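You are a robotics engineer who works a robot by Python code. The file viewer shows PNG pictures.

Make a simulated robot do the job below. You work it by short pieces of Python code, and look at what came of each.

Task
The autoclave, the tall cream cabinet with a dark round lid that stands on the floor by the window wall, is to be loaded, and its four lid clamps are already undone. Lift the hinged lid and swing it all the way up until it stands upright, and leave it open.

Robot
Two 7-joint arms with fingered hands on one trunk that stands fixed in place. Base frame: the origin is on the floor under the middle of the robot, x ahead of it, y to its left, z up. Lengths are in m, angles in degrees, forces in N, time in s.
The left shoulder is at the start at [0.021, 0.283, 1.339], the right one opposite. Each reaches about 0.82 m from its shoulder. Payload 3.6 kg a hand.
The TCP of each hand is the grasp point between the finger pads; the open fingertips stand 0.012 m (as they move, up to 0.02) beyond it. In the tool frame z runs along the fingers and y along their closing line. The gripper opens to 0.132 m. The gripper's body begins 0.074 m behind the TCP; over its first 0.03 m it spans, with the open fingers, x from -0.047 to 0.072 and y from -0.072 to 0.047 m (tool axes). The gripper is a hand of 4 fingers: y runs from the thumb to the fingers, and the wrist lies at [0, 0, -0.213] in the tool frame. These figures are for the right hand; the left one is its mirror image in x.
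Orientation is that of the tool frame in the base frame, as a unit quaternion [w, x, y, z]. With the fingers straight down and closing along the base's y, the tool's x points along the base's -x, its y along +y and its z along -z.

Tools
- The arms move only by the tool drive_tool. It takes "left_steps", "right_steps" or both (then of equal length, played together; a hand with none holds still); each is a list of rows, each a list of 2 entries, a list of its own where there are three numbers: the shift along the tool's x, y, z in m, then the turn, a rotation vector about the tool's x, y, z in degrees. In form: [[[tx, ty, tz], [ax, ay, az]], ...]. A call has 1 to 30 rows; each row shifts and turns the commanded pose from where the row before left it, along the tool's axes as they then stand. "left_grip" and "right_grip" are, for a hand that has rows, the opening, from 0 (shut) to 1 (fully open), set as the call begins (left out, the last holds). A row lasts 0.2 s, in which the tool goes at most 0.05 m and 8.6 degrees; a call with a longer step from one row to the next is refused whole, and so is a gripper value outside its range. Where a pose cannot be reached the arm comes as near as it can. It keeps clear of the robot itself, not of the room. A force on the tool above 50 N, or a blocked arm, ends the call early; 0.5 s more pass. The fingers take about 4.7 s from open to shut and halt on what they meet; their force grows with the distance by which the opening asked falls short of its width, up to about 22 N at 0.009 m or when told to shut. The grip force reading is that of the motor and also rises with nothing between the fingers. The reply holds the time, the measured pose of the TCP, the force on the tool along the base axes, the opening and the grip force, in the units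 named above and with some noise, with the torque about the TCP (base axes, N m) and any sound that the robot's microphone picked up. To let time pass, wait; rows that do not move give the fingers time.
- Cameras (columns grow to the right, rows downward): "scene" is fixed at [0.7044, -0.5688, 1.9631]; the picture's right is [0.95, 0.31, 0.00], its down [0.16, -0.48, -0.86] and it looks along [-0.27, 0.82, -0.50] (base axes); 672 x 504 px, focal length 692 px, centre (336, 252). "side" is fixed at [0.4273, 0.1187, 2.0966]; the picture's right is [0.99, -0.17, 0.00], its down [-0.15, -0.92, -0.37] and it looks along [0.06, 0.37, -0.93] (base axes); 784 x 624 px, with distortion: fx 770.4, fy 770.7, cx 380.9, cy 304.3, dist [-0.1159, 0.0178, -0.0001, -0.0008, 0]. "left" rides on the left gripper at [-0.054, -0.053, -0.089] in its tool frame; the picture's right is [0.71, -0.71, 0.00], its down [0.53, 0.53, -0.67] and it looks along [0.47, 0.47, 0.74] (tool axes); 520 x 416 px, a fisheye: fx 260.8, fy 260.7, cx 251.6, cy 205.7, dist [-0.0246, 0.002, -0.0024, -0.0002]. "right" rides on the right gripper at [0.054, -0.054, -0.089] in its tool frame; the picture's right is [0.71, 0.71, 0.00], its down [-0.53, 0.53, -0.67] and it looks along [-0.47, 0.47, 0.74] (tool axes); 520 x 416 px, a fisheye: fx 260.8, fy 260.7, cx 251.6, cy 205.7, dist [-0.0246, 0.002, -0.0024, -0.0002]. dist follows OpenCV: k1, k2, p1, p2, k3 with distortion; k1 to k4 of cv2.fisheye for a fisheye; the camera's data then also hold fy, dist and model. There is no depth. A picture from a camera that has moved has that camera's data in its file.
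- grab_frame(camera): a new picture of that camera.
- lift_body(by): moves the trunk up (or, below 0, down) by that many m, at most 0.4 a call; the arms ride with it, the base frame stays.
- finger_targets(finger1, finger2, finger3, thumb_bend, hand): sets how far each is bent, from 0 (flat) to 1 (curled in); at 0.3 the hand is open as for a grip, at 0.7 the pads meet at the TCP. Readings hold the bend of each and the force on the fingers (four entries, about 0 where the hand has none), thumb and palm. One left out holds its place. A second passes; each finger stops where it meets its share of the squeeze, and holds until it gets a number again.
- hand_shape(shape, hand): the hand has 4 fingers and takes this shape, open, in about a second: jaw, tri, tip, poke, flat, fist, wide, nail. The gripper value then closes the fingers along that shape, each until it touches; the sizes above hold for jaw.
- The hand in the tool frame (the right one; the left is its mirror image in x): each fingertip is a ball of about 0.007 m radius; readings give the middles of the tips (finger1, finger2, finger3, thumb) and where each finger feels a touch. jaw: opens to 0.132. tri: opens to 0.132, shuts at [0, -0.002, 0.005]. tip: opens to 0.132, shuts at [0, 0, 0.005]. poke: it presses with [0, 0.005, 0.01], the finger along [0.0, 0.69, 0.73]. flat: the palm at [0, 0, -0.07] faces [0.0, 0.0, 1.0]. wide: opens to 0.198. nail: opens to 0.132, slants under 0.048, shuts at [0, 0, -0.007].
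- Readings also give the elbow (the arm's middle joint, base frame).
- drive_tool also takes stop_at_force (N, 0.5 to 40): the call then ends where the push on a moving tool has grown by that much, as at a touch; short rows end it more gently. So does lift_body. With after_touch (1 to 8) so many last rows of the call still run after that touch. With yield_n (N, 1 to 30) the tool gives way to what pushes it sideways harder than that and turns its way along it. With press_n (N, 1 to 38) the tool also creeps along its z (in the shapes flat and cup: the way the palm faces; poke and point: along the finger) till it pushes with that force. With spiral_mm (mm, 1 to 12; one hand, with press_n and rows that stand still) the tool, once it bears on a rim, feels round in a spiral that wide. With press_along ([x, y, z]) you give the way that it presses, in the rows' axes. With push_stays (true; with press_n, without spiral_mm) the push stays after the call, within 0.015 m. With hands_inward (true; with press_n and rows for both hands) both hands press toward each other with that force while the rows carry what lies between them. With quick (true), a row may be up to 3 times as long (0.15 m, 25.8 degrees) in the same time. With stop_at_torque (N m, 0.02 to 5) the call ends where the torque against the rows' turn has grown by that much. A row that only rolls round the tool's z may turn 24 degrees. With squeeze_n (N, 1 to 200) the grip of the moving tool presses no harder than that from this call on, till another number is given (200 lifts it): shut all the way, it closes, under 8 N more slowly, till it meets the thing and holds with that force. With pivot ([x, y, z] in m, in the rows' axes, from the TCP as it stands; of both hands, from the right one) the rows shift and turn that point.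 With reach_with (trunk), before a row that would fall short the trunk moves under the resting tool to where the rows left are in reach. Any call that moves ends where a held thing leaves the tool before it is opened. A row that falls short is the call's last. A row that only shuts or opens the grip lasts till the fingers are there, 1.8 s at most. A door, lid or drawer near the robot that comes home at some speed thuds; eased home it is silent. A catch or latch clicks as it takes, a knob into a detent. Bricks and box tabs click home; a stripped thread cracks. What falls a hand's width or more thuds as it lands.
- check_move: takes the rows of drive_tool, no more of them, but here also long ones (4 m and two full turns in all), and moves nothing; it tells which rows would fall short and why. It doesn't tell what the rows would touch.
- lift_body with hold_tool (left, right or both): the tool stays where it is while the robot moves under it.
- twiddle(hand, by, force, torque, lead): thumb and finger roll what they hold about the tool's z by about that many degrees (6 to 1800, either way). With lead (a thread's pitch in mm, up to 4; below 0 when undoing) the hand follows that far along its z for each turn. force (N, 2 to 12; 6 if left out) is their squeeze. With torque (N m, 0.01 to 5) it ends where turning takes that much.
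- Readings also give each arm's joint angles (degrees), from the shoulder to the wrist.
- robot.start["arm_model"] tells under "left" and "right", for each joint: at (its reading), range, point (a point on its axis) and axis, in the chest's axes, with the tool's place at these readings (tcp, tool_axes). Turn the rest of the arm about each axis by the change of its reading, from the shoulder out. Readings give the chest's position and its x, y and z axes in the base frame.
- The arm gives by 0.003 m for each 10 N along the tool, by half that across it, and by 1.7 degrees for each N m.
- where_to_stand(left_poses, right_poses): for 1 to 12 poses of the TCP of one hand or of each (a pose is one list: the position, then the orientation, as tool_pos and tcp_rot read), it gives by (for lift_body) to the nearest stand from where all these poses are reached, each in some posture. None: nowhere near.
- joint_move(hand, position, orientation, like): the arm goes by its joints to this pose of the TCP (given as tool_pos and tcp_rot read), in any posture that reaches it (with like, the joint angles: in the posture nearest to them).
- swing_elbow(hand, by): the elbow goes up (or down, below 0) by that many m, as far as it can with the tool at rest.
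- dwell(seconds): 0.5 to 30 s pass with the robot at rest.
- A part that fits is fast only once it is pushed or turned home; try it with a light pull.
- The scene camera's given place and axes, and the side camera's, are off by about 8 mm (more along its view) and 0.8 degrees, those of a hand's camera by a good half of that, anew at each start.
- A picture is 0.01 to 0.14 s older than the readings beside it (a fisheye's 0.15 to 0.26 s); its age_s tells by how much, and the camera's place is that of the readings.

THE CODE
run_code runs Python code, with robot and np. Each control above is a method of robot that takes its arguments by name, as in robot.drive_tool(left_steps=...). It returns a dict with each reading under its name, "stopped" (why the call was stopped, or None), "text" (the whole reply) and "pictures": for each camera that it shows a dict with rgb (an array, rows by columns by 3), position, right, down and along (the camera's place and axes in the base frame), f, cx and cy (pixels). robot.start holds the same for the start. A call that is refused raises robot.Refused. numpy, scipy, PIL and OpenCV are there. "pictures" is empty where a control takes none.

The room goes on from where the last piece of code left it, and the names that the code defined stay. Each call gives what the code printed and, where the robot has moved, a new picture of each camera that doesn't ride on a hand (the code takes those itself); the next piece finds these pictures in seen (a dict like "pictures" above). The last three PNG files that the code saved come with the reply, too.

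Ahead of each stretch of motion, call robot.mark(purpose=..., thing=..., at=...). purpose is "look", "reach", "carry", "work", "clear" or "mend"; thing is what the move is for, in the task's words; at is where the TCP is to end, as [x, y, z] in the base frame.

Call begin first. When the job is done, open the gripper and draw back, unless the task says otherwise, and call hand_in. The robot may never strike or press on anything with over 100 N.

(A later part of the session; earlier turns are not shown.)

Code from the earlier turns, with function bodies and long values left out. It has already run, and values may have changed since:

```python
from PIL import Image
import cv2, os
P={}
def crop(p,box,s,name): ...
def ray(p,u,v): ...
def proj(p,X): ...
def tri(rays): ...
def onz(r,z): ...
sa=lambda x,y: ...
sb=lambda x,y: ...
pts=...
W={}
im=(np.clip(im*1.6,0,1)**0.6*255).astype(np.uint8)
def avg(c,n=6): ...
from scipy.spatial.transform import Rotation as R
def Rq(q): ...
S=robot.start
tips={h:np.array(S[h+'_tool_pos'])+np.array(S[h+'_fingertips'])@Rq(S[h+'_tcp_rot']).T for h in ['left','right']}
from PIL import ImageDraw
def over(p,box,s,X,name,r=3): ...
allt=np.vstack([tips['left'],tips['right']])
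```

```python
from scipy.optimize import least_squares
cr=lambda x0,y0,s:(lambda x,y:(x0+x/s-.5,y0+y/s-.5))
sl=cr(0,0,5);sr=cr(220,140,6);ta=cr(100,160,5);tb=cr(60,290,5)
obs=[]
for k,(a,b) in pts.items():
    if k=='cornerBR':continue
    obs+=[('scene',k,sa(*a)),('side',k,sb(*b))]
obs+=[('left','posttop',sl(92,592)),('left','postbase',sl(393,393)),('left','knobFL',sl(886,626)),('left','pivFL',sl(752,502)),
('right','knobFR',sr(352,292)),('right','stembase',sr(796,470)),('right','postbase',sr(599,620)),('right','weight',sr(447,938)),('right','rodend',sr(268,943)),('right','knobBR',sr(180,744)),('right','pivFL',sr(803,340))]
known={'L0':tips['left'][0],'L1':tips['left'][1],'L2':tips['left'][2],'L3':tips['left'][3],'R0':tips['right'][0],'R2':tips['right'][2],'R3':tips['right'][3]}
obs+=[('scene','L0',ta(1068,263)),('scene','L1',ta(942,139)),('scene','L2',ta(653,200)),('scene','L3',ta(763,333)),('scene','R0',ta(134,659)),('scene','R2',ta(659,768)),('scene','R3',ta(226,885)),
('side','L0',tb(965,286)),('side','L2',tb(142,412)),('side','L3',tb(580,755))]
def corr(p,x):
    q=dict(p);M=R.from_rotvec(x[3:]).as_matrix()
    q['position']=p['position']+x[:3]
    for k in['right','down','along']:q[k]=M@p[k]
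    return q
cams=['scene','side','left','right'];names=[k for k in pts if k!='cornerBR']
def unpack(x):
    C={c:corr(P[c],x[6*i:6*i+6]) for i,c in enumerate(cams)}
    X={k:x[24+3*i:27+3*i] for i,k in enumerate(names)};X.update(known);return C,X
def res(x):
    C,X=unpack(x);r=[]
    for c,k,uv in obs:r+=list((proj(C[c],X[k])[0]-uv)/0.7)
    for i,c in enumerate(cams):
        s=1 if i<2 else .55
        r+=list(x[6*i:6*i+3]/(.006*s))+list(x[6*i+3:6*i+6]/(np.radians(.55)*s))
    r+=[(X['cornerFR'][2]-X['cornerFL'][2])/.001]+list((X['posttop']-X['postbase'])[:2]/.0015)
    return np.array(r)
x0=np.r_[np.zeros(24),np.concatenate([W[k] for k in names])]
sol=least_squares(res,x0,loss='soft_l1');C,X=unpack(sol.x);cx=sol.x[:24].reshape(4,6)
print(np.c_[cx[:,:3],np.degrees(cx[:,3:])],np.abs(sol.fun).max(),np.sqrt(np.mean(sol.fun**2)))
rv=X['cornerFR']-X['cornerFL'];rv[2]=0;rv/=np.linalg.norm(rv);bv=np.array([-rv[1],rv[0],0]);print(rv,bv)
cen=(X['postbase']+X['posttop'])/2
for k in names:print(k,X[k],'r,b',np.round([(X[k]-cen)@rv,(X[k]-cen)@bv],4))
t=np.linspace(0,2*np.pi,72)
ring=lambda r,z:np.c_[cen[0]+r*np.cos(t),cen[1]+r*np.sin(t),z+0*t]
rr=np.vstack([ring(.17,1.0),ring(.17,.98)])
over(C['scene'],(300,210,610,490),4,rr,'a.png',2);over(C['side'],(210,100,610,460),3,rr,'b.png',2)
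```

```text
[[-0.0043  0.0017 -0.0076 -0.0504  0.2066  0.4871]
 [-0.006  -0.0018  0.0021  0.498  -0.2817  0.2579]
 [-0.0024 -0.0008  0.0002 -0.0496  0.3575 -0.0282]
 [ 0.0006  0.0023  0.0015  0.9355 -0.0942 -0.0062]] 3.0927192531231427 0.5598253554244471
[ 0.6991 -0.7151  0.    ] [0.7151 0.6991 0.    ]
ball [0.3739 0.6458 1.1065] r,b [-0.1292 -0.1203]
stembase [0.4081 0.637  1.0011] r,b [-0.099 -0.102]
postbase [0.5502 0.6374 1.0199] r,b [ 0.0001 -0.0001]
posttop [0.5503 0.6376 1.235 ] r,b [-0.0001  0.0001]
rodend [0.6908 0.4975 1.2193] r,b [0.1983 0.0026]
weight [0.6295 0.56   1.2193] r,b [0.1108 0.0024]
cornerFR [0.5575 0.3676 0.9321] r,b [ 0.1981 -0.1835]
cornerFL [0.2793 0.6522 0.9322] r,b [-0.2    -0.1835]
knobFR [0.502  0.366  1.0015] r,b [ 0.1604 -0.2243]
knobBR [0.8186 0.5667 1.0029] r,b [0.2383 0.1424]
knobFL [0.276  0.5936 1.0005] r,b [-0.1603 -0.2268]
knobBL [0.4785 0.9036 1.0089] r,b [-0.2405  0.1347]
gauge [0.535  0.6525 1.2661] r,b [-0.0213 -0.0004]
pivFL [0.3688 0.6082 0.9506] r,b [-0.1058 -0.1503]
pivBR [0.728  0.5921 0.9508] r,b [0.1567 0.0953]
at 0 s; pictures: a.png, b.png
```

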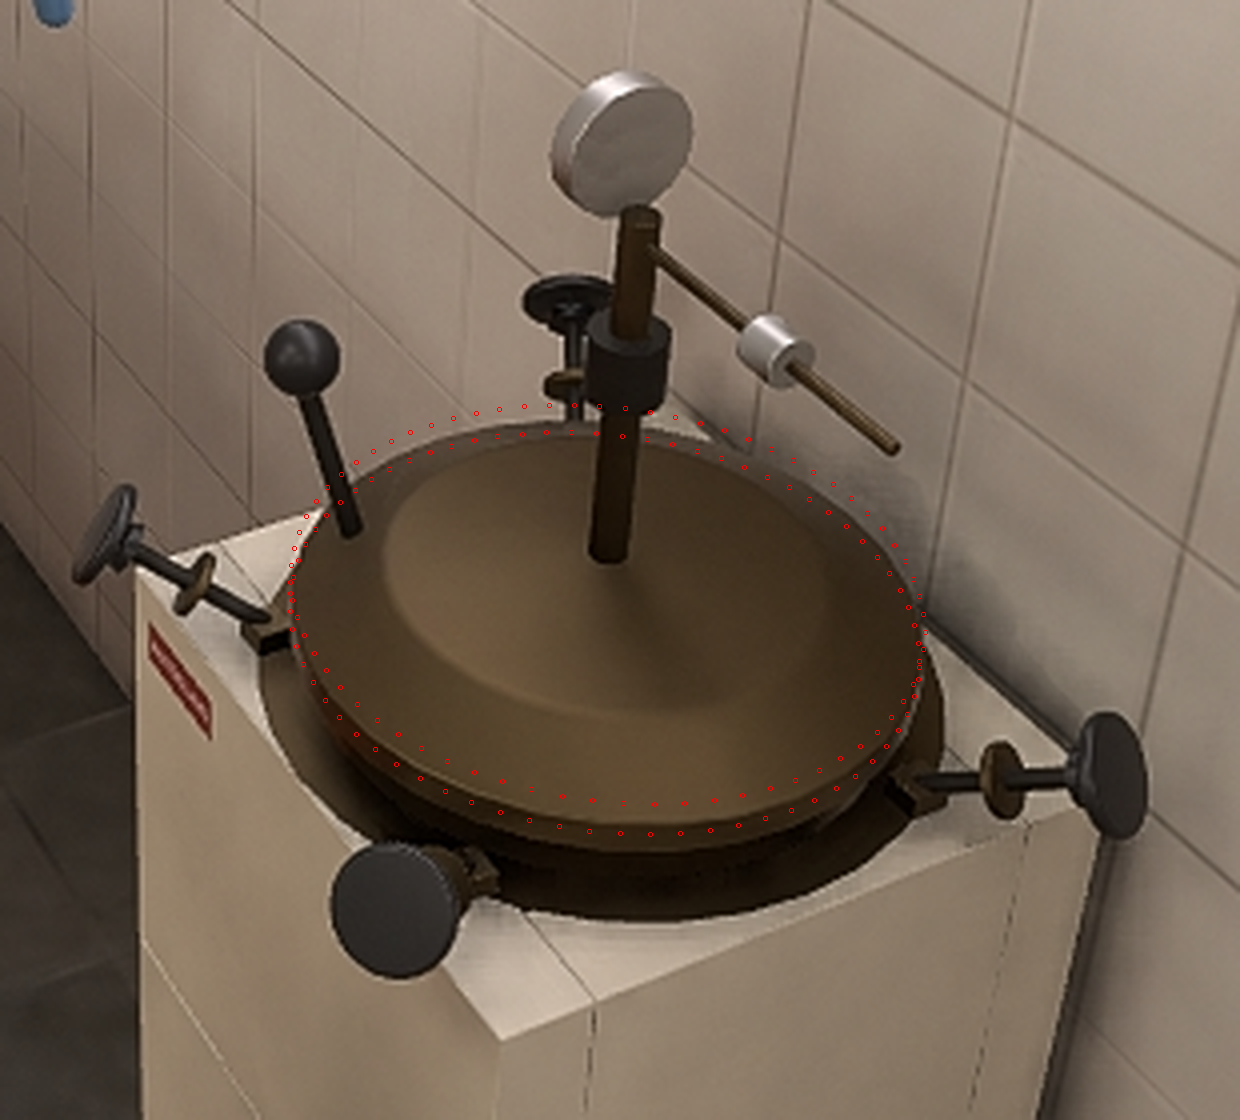

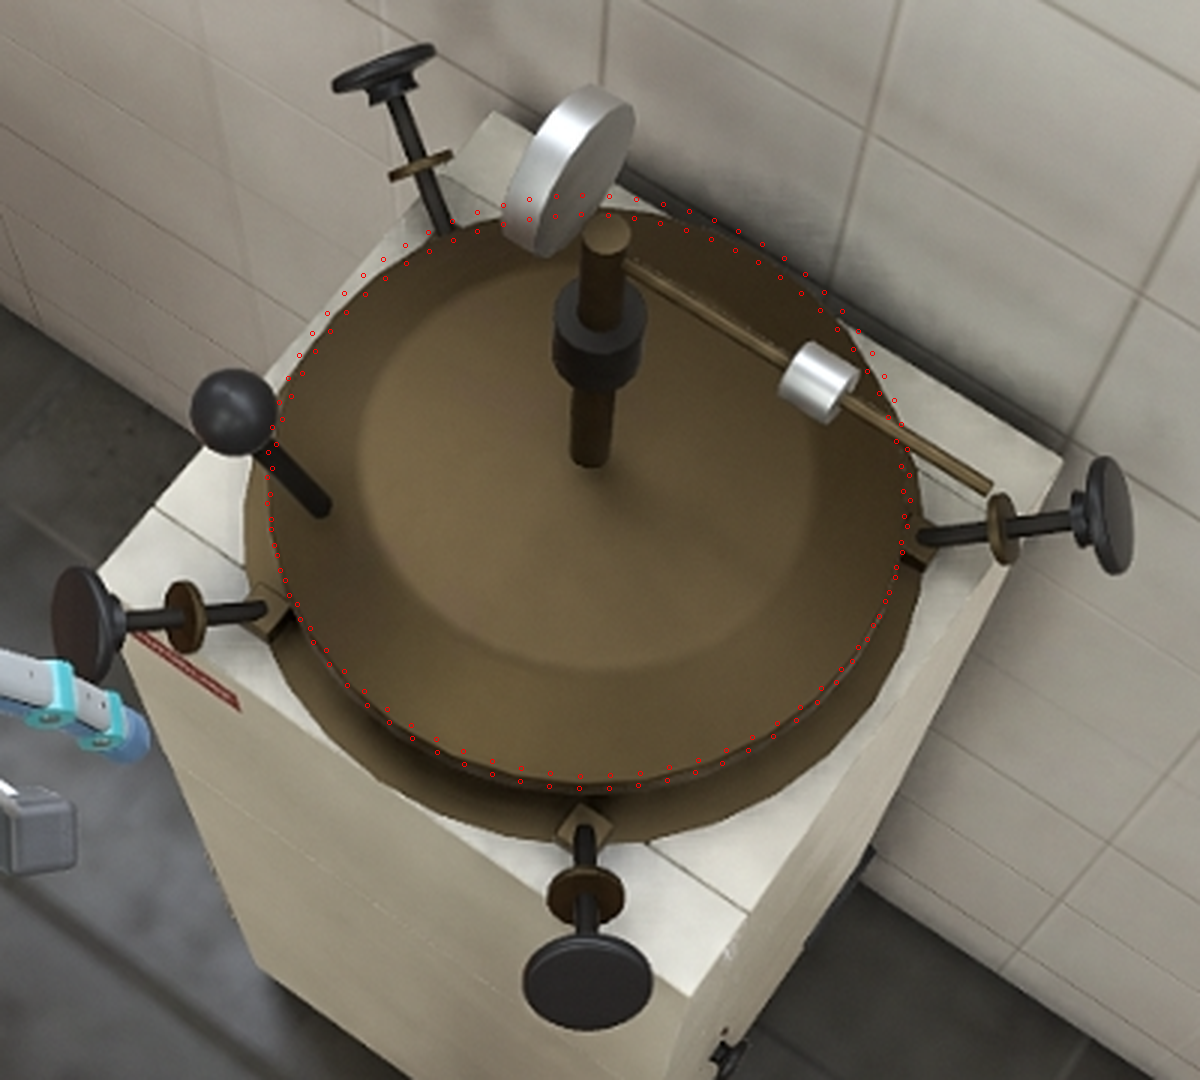

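```python
zv=np.array([0,0,1.]);ball=X['ball'].copy();stem=X['stembase']-ball;stem/=np.linalg.norm(stem)
unit=lambda v:v/np.linalg.norm(v)
def grasp_R(pitch,yaw,k):
    h=R.from_rotvec(zv*np.radians(yaw)).apply(bv)
    z=h*np.cos(np.radians(pitch))-zv*np.sin(np.radians(pitch))
    s=unit(stem-z*(stem@z))
    x=R.from_rotvec(-z*np.radians(45+90*k)).apply(s)
    return np.c_[x,np.cross(z,x),z]
def rows_from(p0,R0,poses):
    rows=[]
    for p,Rm in poses:
        rows.append([(R0.T@(p-p0)).tolist(),np.degrees(R.from_matrix(R0.T@Rm).as_rotvec()).tolist()]);p0,R0=p,Rm
    return rows
H=np.r_[cen[:2],0.975]+0.18*rv
def arc(p,Rm,a,H=H,ax=bv):
    M=R.from_rotvec(ax*np.radians(a)).as_matrix();return H+M@(p-H),M@Rm
am=S['arm_model']['left'];cp=np.array(S['chest position']);ca=np.array(S['chest axes']).T
def fk(q):
    T=np.eye(4);ps=[]
    for i in range(7):
        p=np.array(am['point'][i]);a=unit(np.array(am['axis'][i]));M=R.from_rotvec(a*np.radians(q[i]-am['at'][i])).as_matrix()
        ps.append(T[:3,:3]@p+T[:3,3]);A=np.eye(4);A[:3,:3]=M;A[:3,3]=p-M@p;T=T@A
    return cp+ca@(T[:3,:3]@am['tcp']+T[:3,3]),ca@T[:3,:3]@np.array(am['tool_axes']).T,[cp+ca@p for p in ps]
lo,hi=np.array(am['range']).T
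def ik(p,Rm,q0):
    def f(q):
        a,b,_=fk(q);return np.r_[(a-p)*1000,np.degrees(R.from_matrix(b@Rm.T).as_rotvec())*3,(q-q0)*.1]
    return least_squares(f,q0,bounds=(lo,hi)).x
p0=np.array(S['left_tool_pos']);R0=Rq(S['left_tcp_rot'])
def interp(p0,R0,p1,R1,ts):
    w=R.from_matrix(R0.T@R1).as_rotvec();return [(p0+(p1-p0)*t,R0@R.from_rotvec(w*t).as_matrix()) for t in ts]
print(arc(ball,R0,90)[0])
for k in range(4):
    G=grasp_R(15,0,k);g=ball+G[:,2]*0.01
    print('k',k,'turn',np.degrees(R.from_matrix(R0.T@G).magnitude()),'cam dir',G@np.array([-.707,-.707,0]))
    poses=[(g-G[:,2]*.07,G),(g,G)]+[arc(g,G,a) for a in range(10,111,10)]
    print(robot.check_move(left_steps=rows_from(p0,R0,poses))['text'])
    if k in(0,3,1):
        q=np.array(S['left_joint angles'])
        for i,(p,Rm) in enumerate(interp(p0,R0,*poses[0],np.linspace(0,1,9)[1:])+poses[1:]):
            q=ik(p,Rm,q)
            if i in(3,7,8,11,14,17,19):print(i,q.round(),fk(q)[2][3])
```

```text
[0.682  0.3307 1.2842]
k 0 turn 123.2543868174981 cam dir [-0.0311  0.3853  0.9221]
left hand would fall short: row 1, 2, 3, 4, 5, 6, 7, 8, 9, 10, 11, 12, 13 (row 1: joint 1, 4 at its end (1 is at the shoulder); short by 0.187 m and 54.0 degrees; no clear posture reaches the last pose from here; it does with the tool turned by [0.0, 3.0, -30.0] degrees about the base axes; with reach_with the robot looks for a place from which the rows are in reach)
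left fingertips at the last pose, as now bent (base frame): [[0.801, 0.241, 1.272], [0.713, 0.295, 1.276], [0.714, 0.304, 1.173], [0.802, 0.251, 1.169]]
3 [  -8.   69.   52.  143. -104.  106.  -14.] [0.0098 0.5815 1.2472]
7 [  17.  -17.   70.  133. -164.   56.  -62.] [0.1141 0.2122 1.0488]
8 [  30.  -11.   79.  119. -164.   53.  -73.] [0.1786 0.2388 1.0703]
11 [ 109.   -7.  137.  125. -164.   42. -172.] [0.3235 0.1477 1.4037]
14 [  93.  -23.  106.   88. -164.  -15. -172.] [0.2971 0.1024 1.3142]
17 [  80.    1.   72.    2. -164.  -78. -172.] [0.3446 0.233  1.296 ]
19 [  73.   -1.   54.    2. -164.  -64. -172.] [0.3345 0.2271 1.261 ]
k 1 turn 167.00011857878545 cam dir [-0.7224  0.6289 -0.2871]
left hand would fall short: row 1, 2, 3, 4, 5, 6, 7, 8, 9, 10, 11, 12, 13 (row 1: joint 2, 5 at its end (1 is at the shoulder); short by 0.039 m and 15.0 degrees; no clear posture reaches the last pose from here; it does with the tool turned by [0.0, 3.0, -30.0] degrees about the base axes; with reach_with the robot looks for a place from which the rows are in reach)
left fingertips at the last pose, as now bent (base frame): [[0.713, 0.295, 1.276], [0.714, 0.304, 1.173], [0.802, 0.251, 1.169], [0.801, 0.241, 1.272]]
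3 [ -23.  139.   26.  130.  -86.   97. -109.] [0.104  0.4846 1.5631]
7 [ -66.  147.    6.  129. -164.   84. -130.] [0.1986 0.4898 1.4753]
8 [ -66.  147.    5.  115. -164.   67. -133.] [0.1982 0.4903 1.4751]
11 [ -47.  147.    8.  122. -158.   75. -172.] [0.1737 0.4724 1.529 ]
14 [ -45.  147.   19.  119. -164.   69. -172.] [0.1726 0.4666 1.5359]
17 [ -51.  147.   32.  110. -164.   47. -172.] [0.1847 0.4661 1.5249]
19 [ -58.  147.   40.  106. -164.   35. -172.] [0.1972 0.4698 1.5063]
k 2 turn 101.11571186589394 cam dir [ 0.0311 -0.3853 -0.9221]
left hand would fall short: row 1, 2, 3, 4, 8, 9, 10, 11, 12, 13 (row 1: joint 4, 5 at its end (1 is at the shoulder); short by 0.069 m and 16.0 degrees; no clear posture reaches the last pose from here; it does with the tool turned by [0.0, 3.0, -30.0] degrees about the base axes; with reach_with the robot looks for a place from which the rows are in reach)
left fingertips at the last pose, as now bent (base frame): [[0.714, 0.304, 1.173], [0.802, 0.251, 1.169], [0.801, 0.241, 1.272], [0.713, 0.295, 1.276]]
k 3 turn 76.51314815705449 cam dir [ 0.7224 -0.6289  0.2871]
left hand would fall short: row 1, 2, 3, 4, 8, 9, 10, 11, 12, 13 (row 1: joint 4 at its end (1 is at the shoulder); short by 0.194 m and 35.0 degrees; no clear posture reaches the last pose from here; it does with the tool turned by [0.0, 3.0, -30.0] degrees about the base axes; with reach_with the robot looks for a place from which the rows are in reach)
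left fingertips at the last pose, as now bent (base frame): [[0.802, 0.251, 1.169], [0.801, 0.241, 1.272], [0.713, 0.295, 1.276], [0.714, 0.304, 1.173]]
3 [  -6.   86.   39.  143. -105.  111.  -43.] [0.0317 0.5956 1.3351]
7 [  12.  -15.   66.  133. -164.   55. -148.] [0.0955 0.2225 1.0416]
8 [  29.  -11.   79.  119. -164.   52. -162.] [0.1759 0.2399 1.0686]
11 [  23.   -3.   56.  127. -164.   58. -172.] [0.1617 0.2821 1.0584]
14 [  80.   66.  -81.  105. -164.  109.  -74.] [0.2628 0.4962 1.3874]
17 [  88.   30.  -93.   57. -164.  100. -101.] [0.351  0.3201 1.3576]
19 [  82.    3. -101.   11. -164.   74. -120.] [0.3325 0.1909 1.2837]
at 0 s; pictures: scene, side
```

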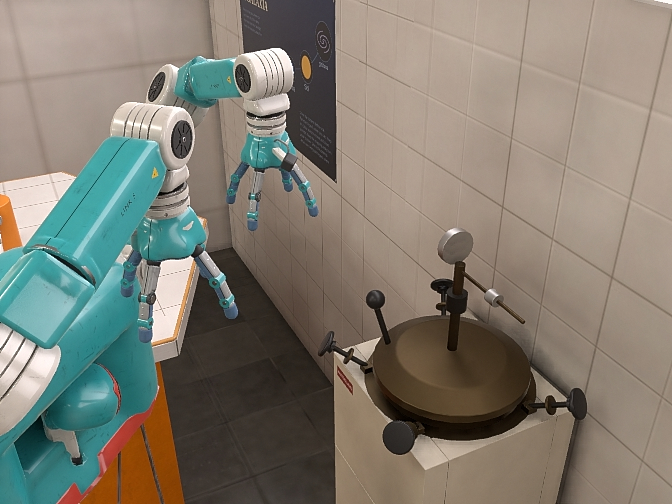

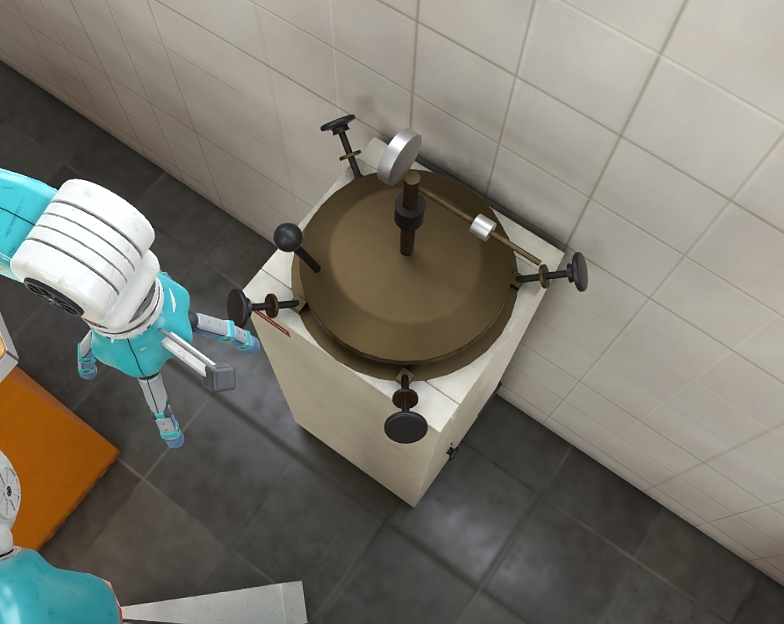

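```python
mid=(lo+hi)/2;half=(hi-lo)/2
def ikc(p,Rm,q0,wc=6,wp=.05):
    def f(q):
        a,b,_=fk(q);return np.r_[(a-p)*3000,np.degrees(R.from_matrix(b@Rm.T).as_rotvec())*10,(q-q0)*wp,wc*((q-mid)/half)**3]
    q=least_squares(f,q0,bounds=(lo,hi)).x
    return q,np.linalg.norm(fk(q)[0]-p)
for pitch,yaw,k in[(5,-10,3),(5,-10,0),(8,-20,3),(0,0,3)]:
    G=grasp_R(pitch,yaw,k);g=ball+G[:,2]*0.008
    print('---',pitch,yaw,k)
    q=np.array([0,50,40,120,0,-60,20 if k==3 else 110.])
    for n,(p,Rm) in [('pre',(g-G[:,2]*.07,G)),('g',(g,G))]+[(a,arc(g,G,a)) for a in(15,30,45,60,75,90,100,110)]:
        q,e=ikc(p,Rm,q);print(n,q.round(),round(e,4),fk(q)[2][3],fk(q)[2][5])
```

```text
--- 5 -10 3
pre [-20.   5.  39. 126.  21. -28.  57.] 0.0 [-0.0711  0.3233  1.0428] [0.1478 0.4914 1.1305]
g [-11.  13.  39. 113.  17. -27.  60.] 0.0 [-0.0199  0.3687  1.0418] [0.2053 0.5307 1.1244]
15 [ -5.  19.  34. 124.   3. -48.  61.] 0.0 [0.018  0.3994 1.0498] [0.2406 0.4947 1.2085]
30 [  7.  26.  24. 127.  -8. -68.  55.] 0.0 [0.0861 0.4302 1.0715] [0.2898 0.4443 1.2767]
45 [ 23.  25.  14. 123. -20. -81.  41.] 0.0 [0.1748 0.4077 1.095 ] [0.3497 0.383  1.3244]
60 [ 36.  16.   7. 112. -34. -84.  27.] 0.0 [0.2409 0.35   1.1205] [0.4162 0.315  1.3482]
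75 [ 46.  11.   0.  94. -45. -82.  22.] 0.0 [0.2793 0.3046 1.1516] [0.4848 0.2449 1.3466]
90 [ 56.   8.  -7.  70. -52. -81.  24.] 0.0 [0.3083 0.2708 1.192 ] [0.5507 0.1774 1.3197]
100 [ 65.   6. -13.  47. -52. -79.  30.] 0.0 [0.3274 0.2433 1.2349] [0.591  0.1362 1.2886]
110 [ 81.   2. -41.  11. -30. -70.  43.] 0.0096 [0.3362 0.1901 1.3017] [0.6095 0.1091 1.251 ]
--- 5 -10 0
pre [-13.  -2.  47. 126.  32. -33. 128.] 0.0 [-0.0349  0.2896  1.0319] [0.1478 0.4914 1.1304]
g [ -1.   2.  51. 114.  33. -34. 122.] 0.0 [0.0332 0.3181 1.0294] [0.2053 0.5307 1.1243]
15 [  9.   3.  49. 125.  12. -51. 122.] 0.0 [0.0878 0.3192 1.0362] [0.2406 0.4947 1.2084]
30 [ 18.   7.  38. 128.  -7. -65. 119.] 0.0 [0.1442 0.3289 1.0547] [0.2898 0.4443 1.2767]
45 [ 28.   8.  25. 124. -24. -74. 113.] 0.0 [0.2009 0.3232 1.0833] [0.3497 0.383  1.3243]
60 [ 38.   7.  14. 112. -39. -78. 109.] 0.0 [0.245  0.3035 1.115 ] [0.4162 0.315  1.3482]
75 [ 47.   6.   5.  94. -49. -79. 108.] 0.0 [0.2775 0.2818 1.1479] [0.4847 0.2449 1.3466]
90 [ 56.   5.  -3.  70. -56. -78. 112.] 0.0 [0.3055 0.2581 1.1886] [0.5507 0.1774 1.3197]
100 [ 65.   3.  -8.  47. -57. -77. 119.] 0.0 [0.3248 0.2349 1.2315] [0.5909 0.1363 1.2886]
110 [ 80.   1. -32.  11. -39. -70. 132.] 0.0096 [0.3362 0.1901 1.3016] [0.6095 0.1091 1.251 ]
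--- 8 -20 3
pre [-24.  13.  43. 123.  47. -32.  40.] 0.0 [-0.0946  0.3663  1.0599] [0.1259 0.5337 1.1447]
g [-13.  18.  41. 111.  43. -31.  40.] 0.0 [-0.0349  0.3976  1.054 ] [0.189  0.5622 1.135 ]
15 [ -6.  24.  38. 123.  22. -53.  48.] 0.0 [0.0115 0.4247 1.0614] [0.227  0.5234 1.2276]
30 [  5.  36.  26. 127.   9. -74.  53.] 0.0 [0.076  0.4735 1.0979] [0.2804 0.4688 1.3029]
45 [ 23.  41.  10. 123.   0. -91.  48.] 0.0 [0.1661 0.4813 1.1431] [0.3456 0.402  1.3559]
60 [ 40.  25.   5. 111. -21. -97.  26.] 0.0 [0.2558 0.3856 1.1504] [0.4182 0.3278 1.3829]
75 [ 51.  11.   3.  92. -39. -92.  15.] 0.0 [0.2971 0.3013 1.1753] [0.4932 0.251  1.3822]
90 [ 62.   6.  -2.  65. -48. -87.  18.] 0.0 [0.3218 0.2564 1.2192] [0.5656 0.177  1.3537]
100 [ 74.   4.  -7.  35. -48. -82.  27.] 0.0 [0.3387 0.2239 1.2775] [0.6098 0.1318 1.3202]
110 [ 84.   4. -52.  11.  -9. -74.  36.] 0.0186 [0.3386 0.1896 1.3171] [0.614  0.1087 1.2796]
--- 0 0 3
pre [-13.  -6.  39. 124.  -4. -21.  68.] 0.0 [-0.0305  0.2666  1.0315] [0.1773 0.4537 1.1065]
g [ -6.   5.  40. 112.  -9. -22.  76.] 0.0 [0.0104 0.3266 1.0304] [0.2273 0.5026 1.1065]
15 [ -3.  13.  31. 122. -19. -41.  74.] 0.0 [0.0294 0.3668 1.0388] [0.2585 0.4708 1.1821]
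30 [  6.  20.  21. 125. -26. -58.  64.] 0.0 [0.083  0.3997 1.0563] [0.3023 0.426  1.2435]
45 [ 19.  21.  11. 121. -33. -69.  49.] 0.0 [0.1557 0.3938 1.0785] [0.3557 0.3714 1.2867]
60 [ 31.  18.   3. 111. -42. -73.  37.] 0.0 [0.2167 0.3618 1.104 ] [0.415  0.3106 1.3086]
75 [ 41.  14.  -5.  96. -50. -74.  31.] 0.0 [0.2597 0.3278 1.1332] [0.4763 0.2479 1.3078]
90 [ 51.  11. -13.  75. -55. -74.  31.] 0.0 [0.293  0.2957 1.1688] [0.5354 0.1875 1.2843]
100 [ 58.   9. -19.  56. -55. -73.  34.] 0.0 [0.3137 0.27   1.2017] [0.5716 0.1505 1.2568]
110 [ 73.   3. -28.  19. -53. -67.  46.] 0.0001 [0.3332 0.2092 1.2685] [0.6036 0.1176 1.2208]
at 0 s; pictures: none, as the robot has not moved
```

```python
print('counter corner',tri([ray(C['scene'],178,341),ray(C['left'],278,188)]))
print('counter corner low',tri([ray(C['scene'],179,355),ray(C['side'],18,365)]))
G=grasp_R(5,-5,3);g=ball+G[:,2]*0.008;pre=g-G[:,2]*.07+zv*0.012
qpre=ik(pre,G,np.array([-15,22,38,125,0,-35,75.]));print(qpre,pre,fk(qpre)[2][3])
qs=np.array(S['left_joint angles'])
for t in np.linspace(0,1,11):
    a,b,ps=fk(qs+(qpre-qs)*t);print(round(t,1),a,b[:,2],'elbow',ps[3],'wrist',ps[5])
def quat(M):
    x,y,z,w=R.from_matrix(M).as_quat();return [w,x,y,z]
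print(robot.where_to_stand(left_poses=[list(pre)+quat(G)]+[list(arc(g,G,a)[0])+quat(arc(g,G,a)[1]) for a in (0,20,40,60,80,90,100)])['text'])
```

```text
counter corner (array([-0.1039,  0.599 ,  0.9042]), [np.float64(0.008124255131965826), np.float64(0.008124255131965857)])
counter corner low (array([-0.1294,  0.6133,  0.8484]), [np.float64(0.0038892035501717093), np.float64(0.0038892035501716504)])
[-20.2073   6.7498  34.2906 128.7553  -0.763  -31.9787  78.1895] [0.3261 0.6067 1.1239] [-0.0712  0.3319  1.0441]
0.0 [0.2737 0.3551 1.4614] [ 0.0013 -0.0002 -1.    ] elbow [0.0388 0.4917 1.5734] wrist [0.2733 0.3552 1.6743]
0.1 [0.3035 0.3374 1.4356] [ 0.0981 -0.3736 -0.9224] elbow [0.0445 0.5382 1.5203] wrist [0.2826 0.4169 1.6319]
0.2 [0.3294 0.3229 1.4304] [ 0.2    -0.6852 -0.7004] elbow [0.045  0.572  1.4582] wrist [0.2868 0.4688 1.5795]
0.3 [0.3531 0.3239 1.44  ] [ 0.3175 -0.8707 -0.3756] elbow [0.0399 0.5913 1.3904] wrist [0.2855 0.5093 1.52  ]
0.4 [0.3747 0.3475 1.4532] [ 0.4515 -0.8921 -0.0153] elbow [0.0295 0.5951 1.3205] wrist [0.2785 0.5374 1.4565]
0.5 [0.3924 0.3941 1.4567] [ 0.5916 -0.7469  0.3037] elbow [0.0147 0.5831 1.2522] wrist [0.2664 0.5531 1.392 ]
0.6 [0.4028 0.4568 1.4389] [ 0.7188 -0.4684  0.5138] elbow [-0.0034  0.556   1.1891] wrist [0.2497 0.5565 1.3296]
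0.7 [0.4026 0.5234 1.3933] [ 0.8118 -0.1184  0.5719] elbow [-0.023   0.5149  1.1345] wrist [0.2297 0.5486 1.2716]
0.8 [0.3893 0.5791 1.3199] [0.8535 0.2271 0.469 ] elbow [-0.0422  0.462   1.0909] wrist [0.2075 0.5307 1.2202]
0.9 [0.3629 0.61   1.226 ] [0.8376 0.495  0.2312] elbow [-0.0589  0.3999  1.0604] wrist [0.1846 0.5046 1.1768]
1.0 [0.3262 0.6067 1.1239] [ 0.7705  0.6315 -0.0874] elbow [-0.0712  0.3319  1.0441] wrist [0.1621 0.4723 1.1425]
by: None
at 0 s; pictures: scene, side
```

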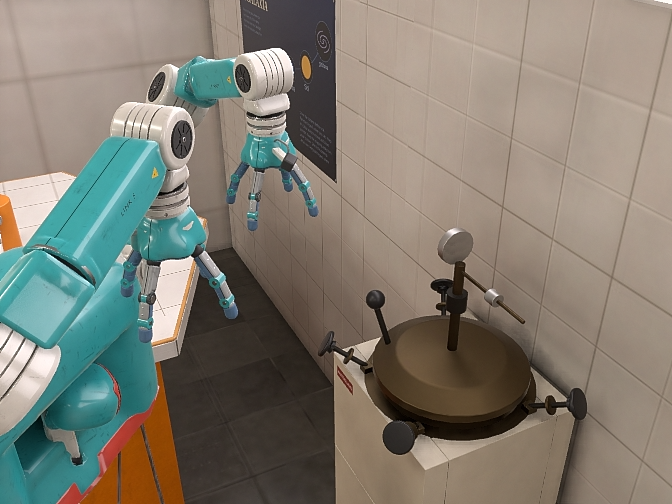

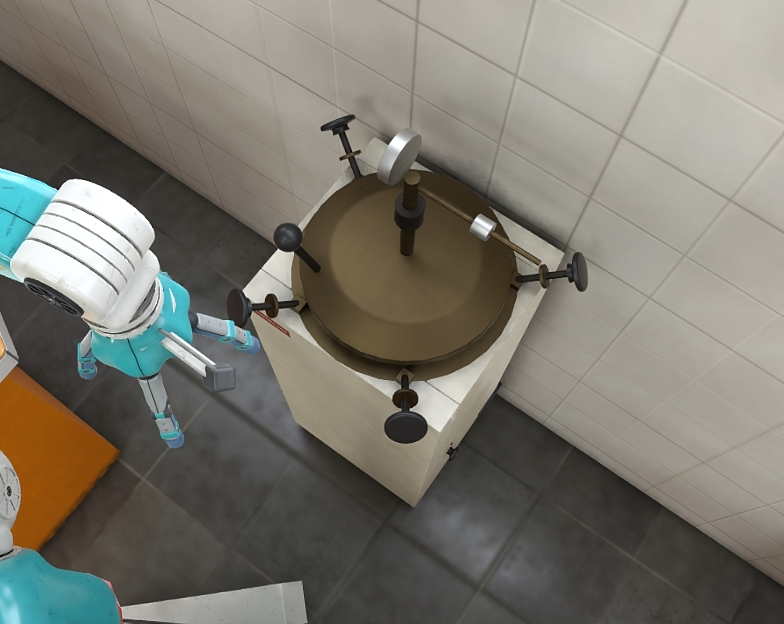

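```python
ps_=lambda pr:[float(v) for v in list(pr[0])+quat(pr[1])]
print('pre',robot.where_to_stand(left_poses=[ps_((pre,G))])['text'])
for pitch,yaw in[(5,-5),(0,-5),(0,-15),(-5,-10)]:
    G_=grasp_R(pitch,yaw,3);g_=ball+G_[:,2]*.008
    print(pitch,yaw,[(a,robot.where_to_stand(left_poses=[ps_(arc(g_,G_,a))])['text']) for a in (0,20,40,60,80,90,95,100,105)])
```

```text
pre by: 0.0
5 -5 [(0, 'by: 0.0'), (20, 'by: 0.0'), (40, 'by: 0.0'), (60, 'by: 0.0'), (80, 'by: 0.0'), (90, 'by: 0.0'), (95, 'by: 0.0'), (100, 'by: None'), (105, 'by: None')]
0 -5 [(0, 'by: 0.0'), (20, 'by: 0.0'), (40, 'by: 0.0'), (60, 'by: 0.0'), (80, 'by: 0.0'), (90, 'by: 0.0'), (95, 'by: 0.0'), (100, 'by: -0.1'), (105, 'by: None')]
0 -15 [(0, 'by: 0.0'), (20, 'by: 0.0'), (40, 'by: 0.0'), (60, 'by: 0.0'), (80, 'by: 0.0'), (90, 'by: 0.0'), (95, 'by: 0.0'), (100, 'by: None'), (105, 'by: None')]
-5 -10 [(0, 'by: 0.0'), (20, 'by: 0.0'), (40, 'by: 0.0'), (60, 'by: 0.0'), (80, 'by: 0.0'), (90, 'by: 0.0'), (95, 'by: 0.0'), (100, 'by: 0.0'), (105, 'by: None')]
at 0 s; pictures: scene, side
```

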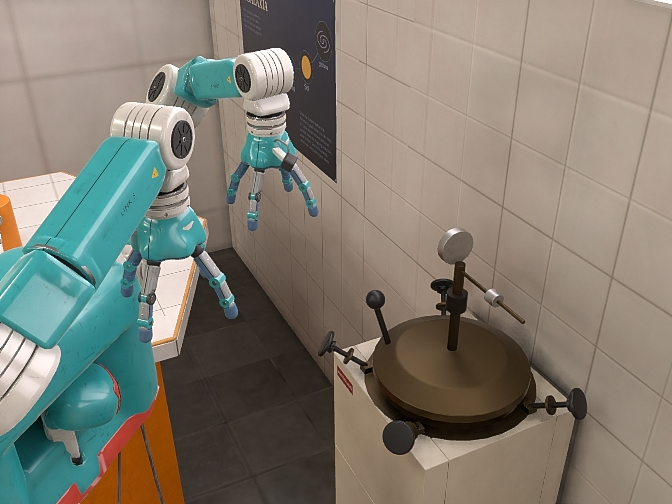

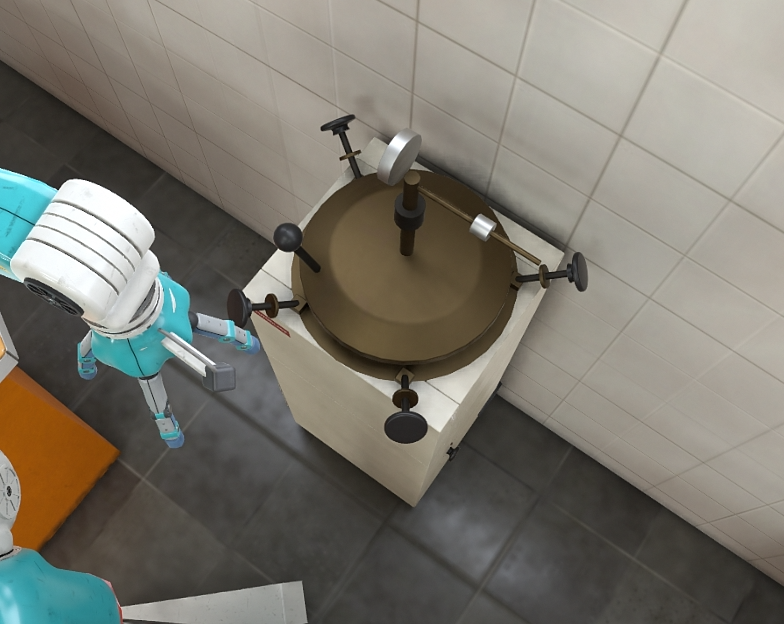

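```python
G=grasp_R(3,-8,3);g=ball+G[:,2]*0.008;pre=g-G[:,2]*.095+zv*0.015
qpre=ik(pre,G,np.array([-25,35,35,130,15,-35,75.]));print(qpre,pre,fk(qpre)[2][3])
ft=np.array(S['left_fingertips'])
dm=[]
for t in np.linspace(0,1,101):
    a,b,ps=fk(qs+(qpre-qs)*t);T=a+ft@b.T
    dm.append([np.linalg.norm(T-X[k],axis=1).min() for k in('ball','knobFL','gauge')])
print(np.min(dm,0))
assert np.min(dm)>0.05
def show(r):
    print('stop',r['stopped'],'t',r['time_s'])
    for k in['tool_pos','wrist_force','wrist_torque','width','grasp_force','bend','finger forces','fingertips','joint angles','elbow']:print(' ',k,r.get('left_'+k))
robot.mark(purpose='reach',thing='ball handle of the autoclave lid',at=g.tolist())
r=robot.joint_move(hand='left',position=pre.tolist(),orientation=[float(v) for v in quat(G)],like=qpre.tolist());show(r)
pl=robot.grab_frame(camera='left')['pictures']['left']
over(pl,(0,0,520,416),2,np.array([X[k] for k in names]),'a.png')
```

```text
[-26.5455   6.294   33.7867 131.0239   4.3403 -26.0114  75.9391] [0.3039 0.5943 1.126 ] [-0.1054  0.3257  1.0551]
[0.0677 0.0696 0.148 ]
stop None t 5.4
  tool_pos [0.3042, 0.5952, 1.1256]
  wrist_force [1.2, -0.3, 0.0]
  wrist_torque [0.01, 0.02, -0.04]
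  width 0.1317
  grasp_force 0.0
  bend [0.3, 0.3, 0.3, 0.3]
  finger forces [0.0, 0.0, 0.1, 0.0, 0.0, 0.0]
  fingertips [[-0.0728, -0.0006, 0.0049], [0.0003, 0.0733, 0.0041], [0.0735, -0.0001, 0.0043], [-0.0006, -0.0729, 0.0048]]
  joint angles [-42.9, 50.7, 9.5, 130.5, -45.3, -49.4, 157.4]
  elbow [-0.147, 0.5123, 1.197]
at 5 s; pictures: scene, side, a.png
```

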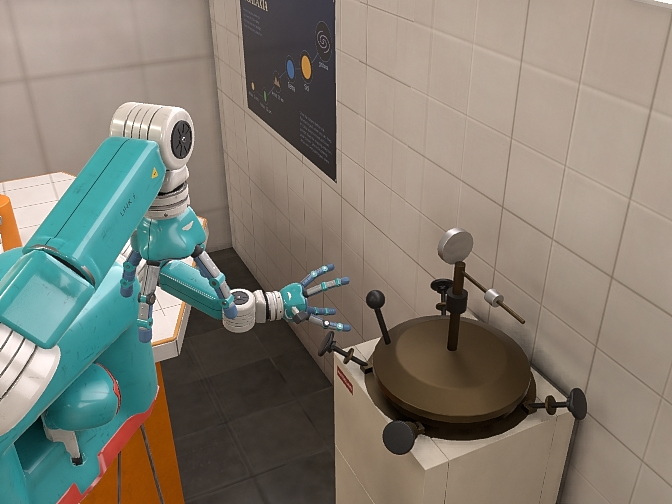

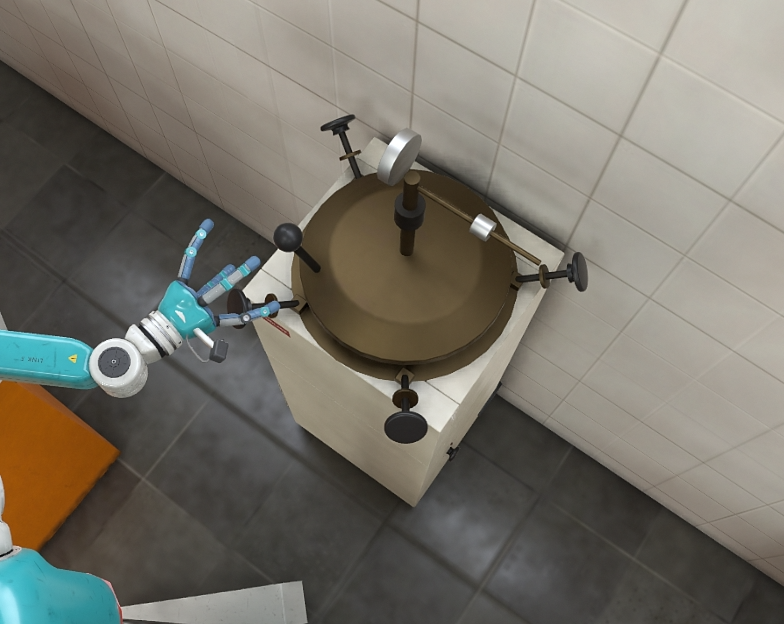

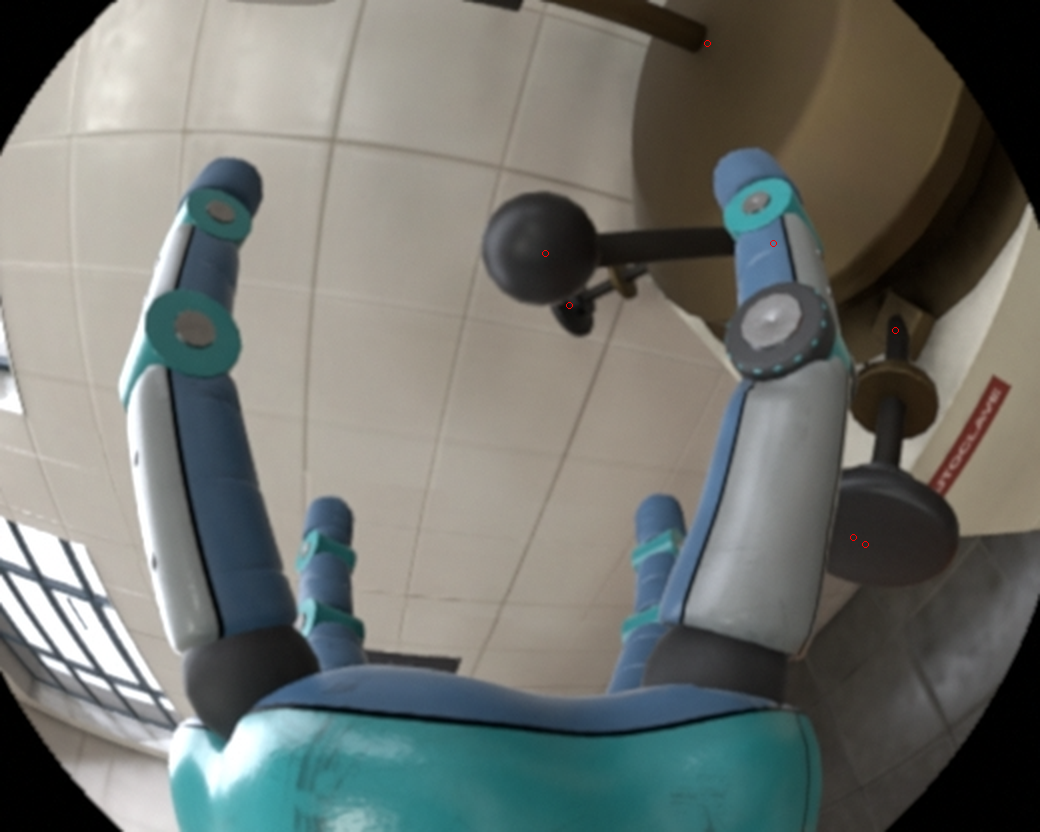

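```python
def handcam(p):
    B0=np.c_[P['left']['right'],P['left']['down'],P['left']['along']];B=np.c_[p['right'],p['down'],p['along']];M=B@B0.T
    return corr(p,np.r_[M@cx[2,:3],M@cx[2,3:]])
for nm,pc in(('raw',pl),('cor',handcam(pl))):
    e=[ray(pc,x/2-.5,y/2-.5)[1] for x,y in[(483,248),(598,248),(541,192),(541,304)]]
    d=unit(np.mean(e,0));ang=np.mean([np.arccos(d@v) for v in e])
    Xb,er=tri([(pc['position'],d)]*3+[ray(C['scene'],*sa(302,357)),ray(C['side'],*sb(233,411))])
    print(nm,Xb,np.round(er,4),'radius',np.sin(ang)*np.linalg.norm(Xb-pc['position']))
pc_,Rc=np.array(r['left_tool_pos']),Rq(r['left_tcp_rot'])
T=pc_+ft@Rc.T
over(corr(seen['side'],cx[1]),(160,200,340,360),6,np.vstack([T,Xb]),'a.png')
over(corr(seen['scene'],cx[0]),(270,250,410,370),7,np.vstack([T,Xb]),'b.png')
poses=[(g,G)]+[arc(g,G,a) for a in range(5,106,5)]
print(robot.check_move(left_steps=rows_from(pre,G,poses))['text'])
print(r['chest position'],r['right_tool_pos'])
```

```text
raw [0.3746 0.6441 1.1088] [0.0002 0.0002 0.0002 0.0009 0.0009] radius 0.02089639676474484
cor [0.3743 0.6462 1.1053] [0.0004 0.0004 0.0004 0.0009 0.0007] radius 0.02110644852214976
every row is in reach
left fingertips at the last pose, as now bent (base frame): [[0.778, 0.248, 1.186], [0.787, 0.257, 1.288], [0.709, 0.325, 1.29], [0.7, 0.316, 1.187]]
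[0.0011, 0.0001, 1.3388] [0.2879, 0.0351, 1.48]
at 5 s; pictures: scene, side, a.png, b.png
```

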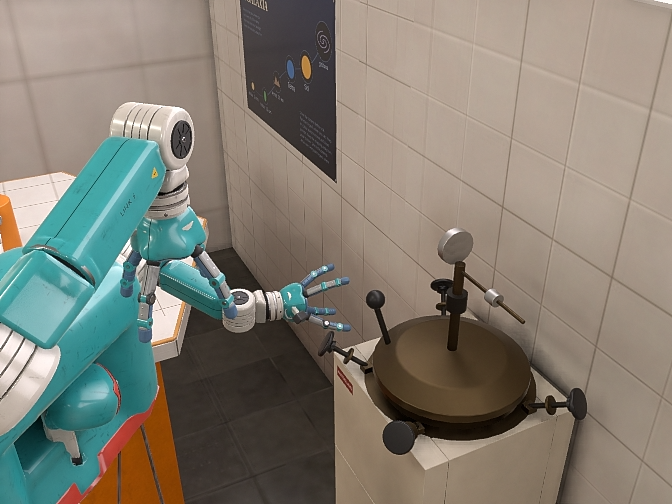

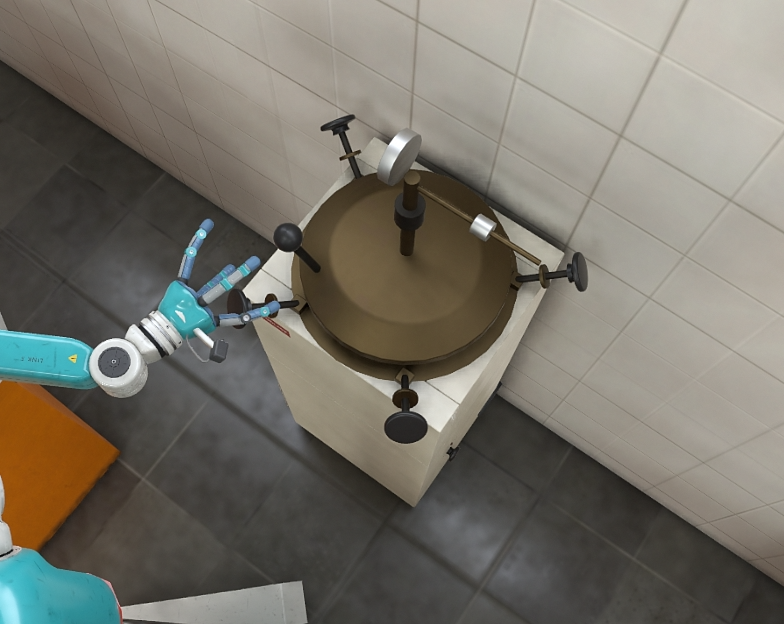

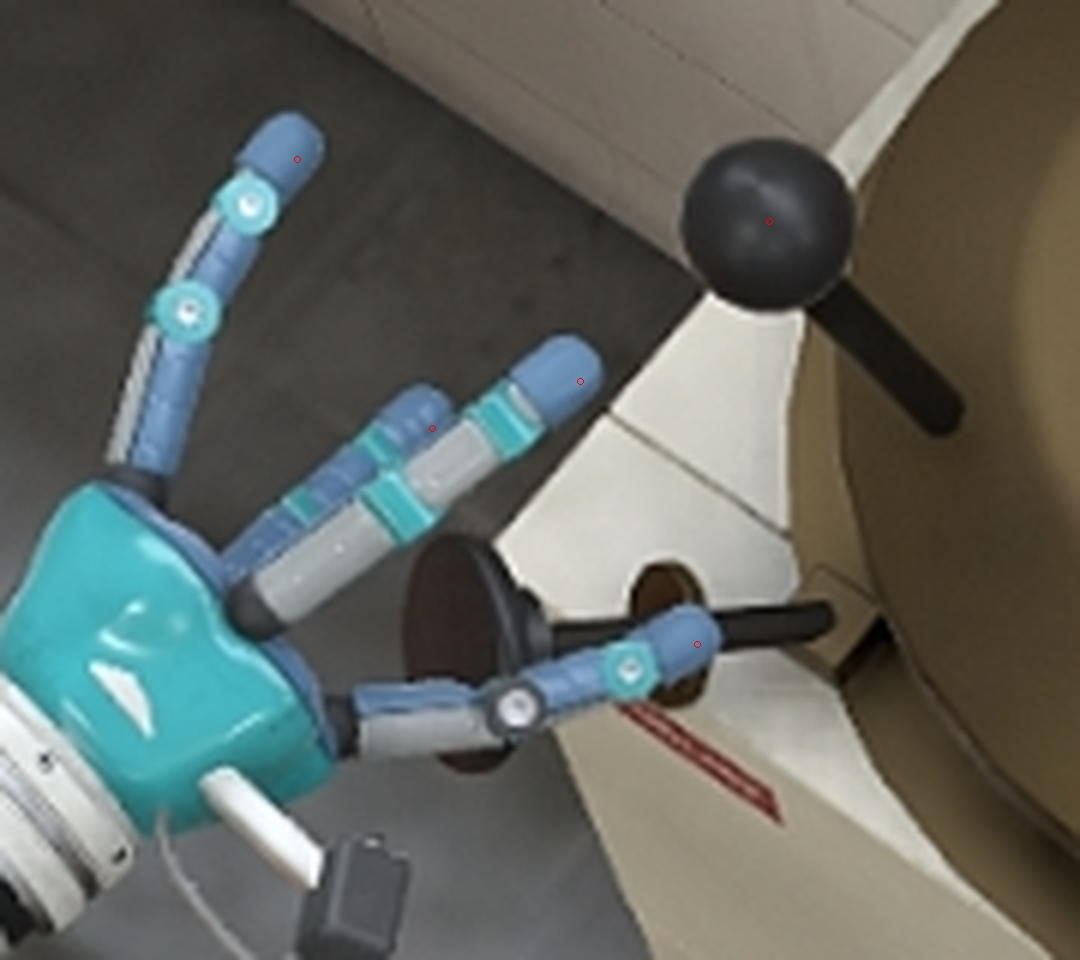

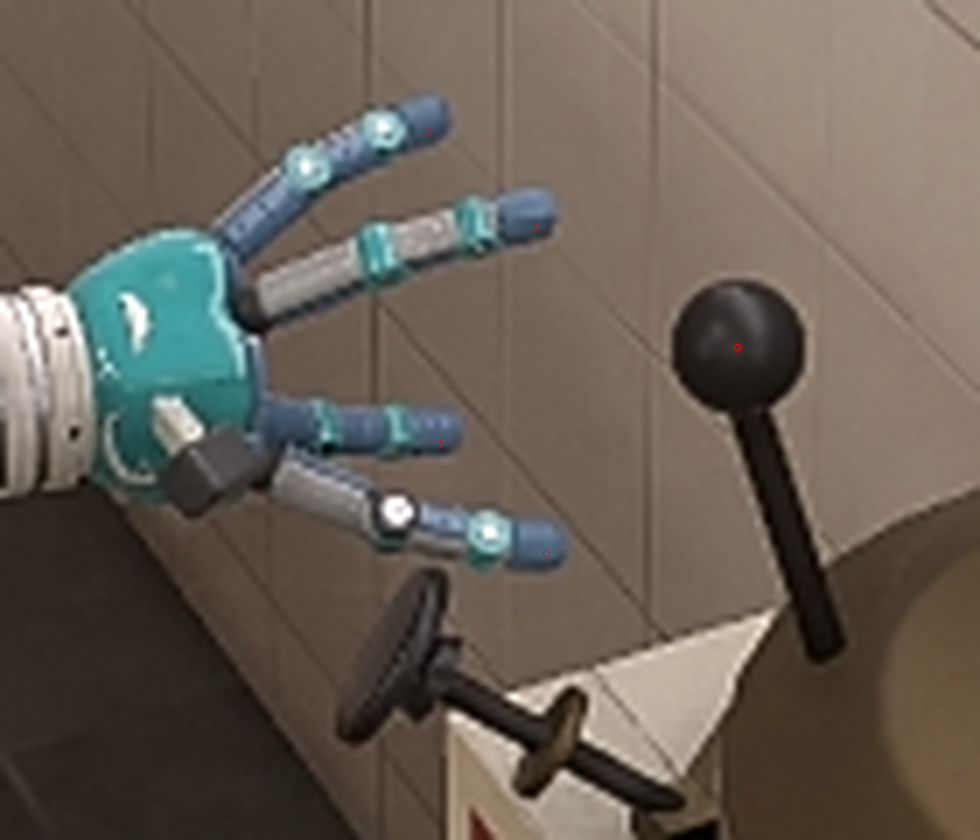

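```python
ball=np.array([0.3750,0.6442,1.1058]);g=ball+G[:,2]*0.008
cmd=(pre,G)
def go(poses,**kw):
    global cmd
    r=robot.drive_tool(left_steps=rows_from(*cmd,poses),**kw)
    cmd=poses[-1] if not r['stopped'] and 'yield_n' not in kw else (np.array(r['left_tool_pos']),Rq(r['left_tcp_rot']))
    show(r);return r
robot.mark(purpose='reach',thing='ball handle of the autoclave lid',at=g.tolist())
r=go(interp(pre,G,g,G,[.12,.3,.5,.68,.83,.94,1]),left_grip=0.5)
pl=robot.grab_frame(camera='left')['pictures']['left']
over(handcam(pl),(0,0,520,416),2,ball,'a.png')
over(corr(robot.grab_frame(camera='side')['pictures']['side'],cx[1]),(200,170,360,330),6,ball,'b.png')
```

```text
stop None t 7.1
  tool_pos [0.3812, 0.6478, 1.1038]
  wrist_force [0.1, 0.3, 0.0]
  wrist_torque [0.01, -0.01, 0.02]
  width 0.0655
  grasp_force 0.1
  bend [0.5, 0.5, 0.5, 0.5]
  finger forces [0.0, 0.1, 0.0, 0.1, 0.0, 0.0]
  fingertips [[-0.0389, 0.0004, 0.0045], [-0.0002, 0.0391, 0.0053], [0.0392, -0.0007, 0.006], [-0.0005, -0.0397, 0.0051]]
  joint angles [-25.2, 45.7, 11.3, 112.3, -38.4, -37.5, 146.9]
  elbow [-0.0776, 0.5046, 1.1395]
at 7 s; pictures: scene, side, a.png, b.png
```

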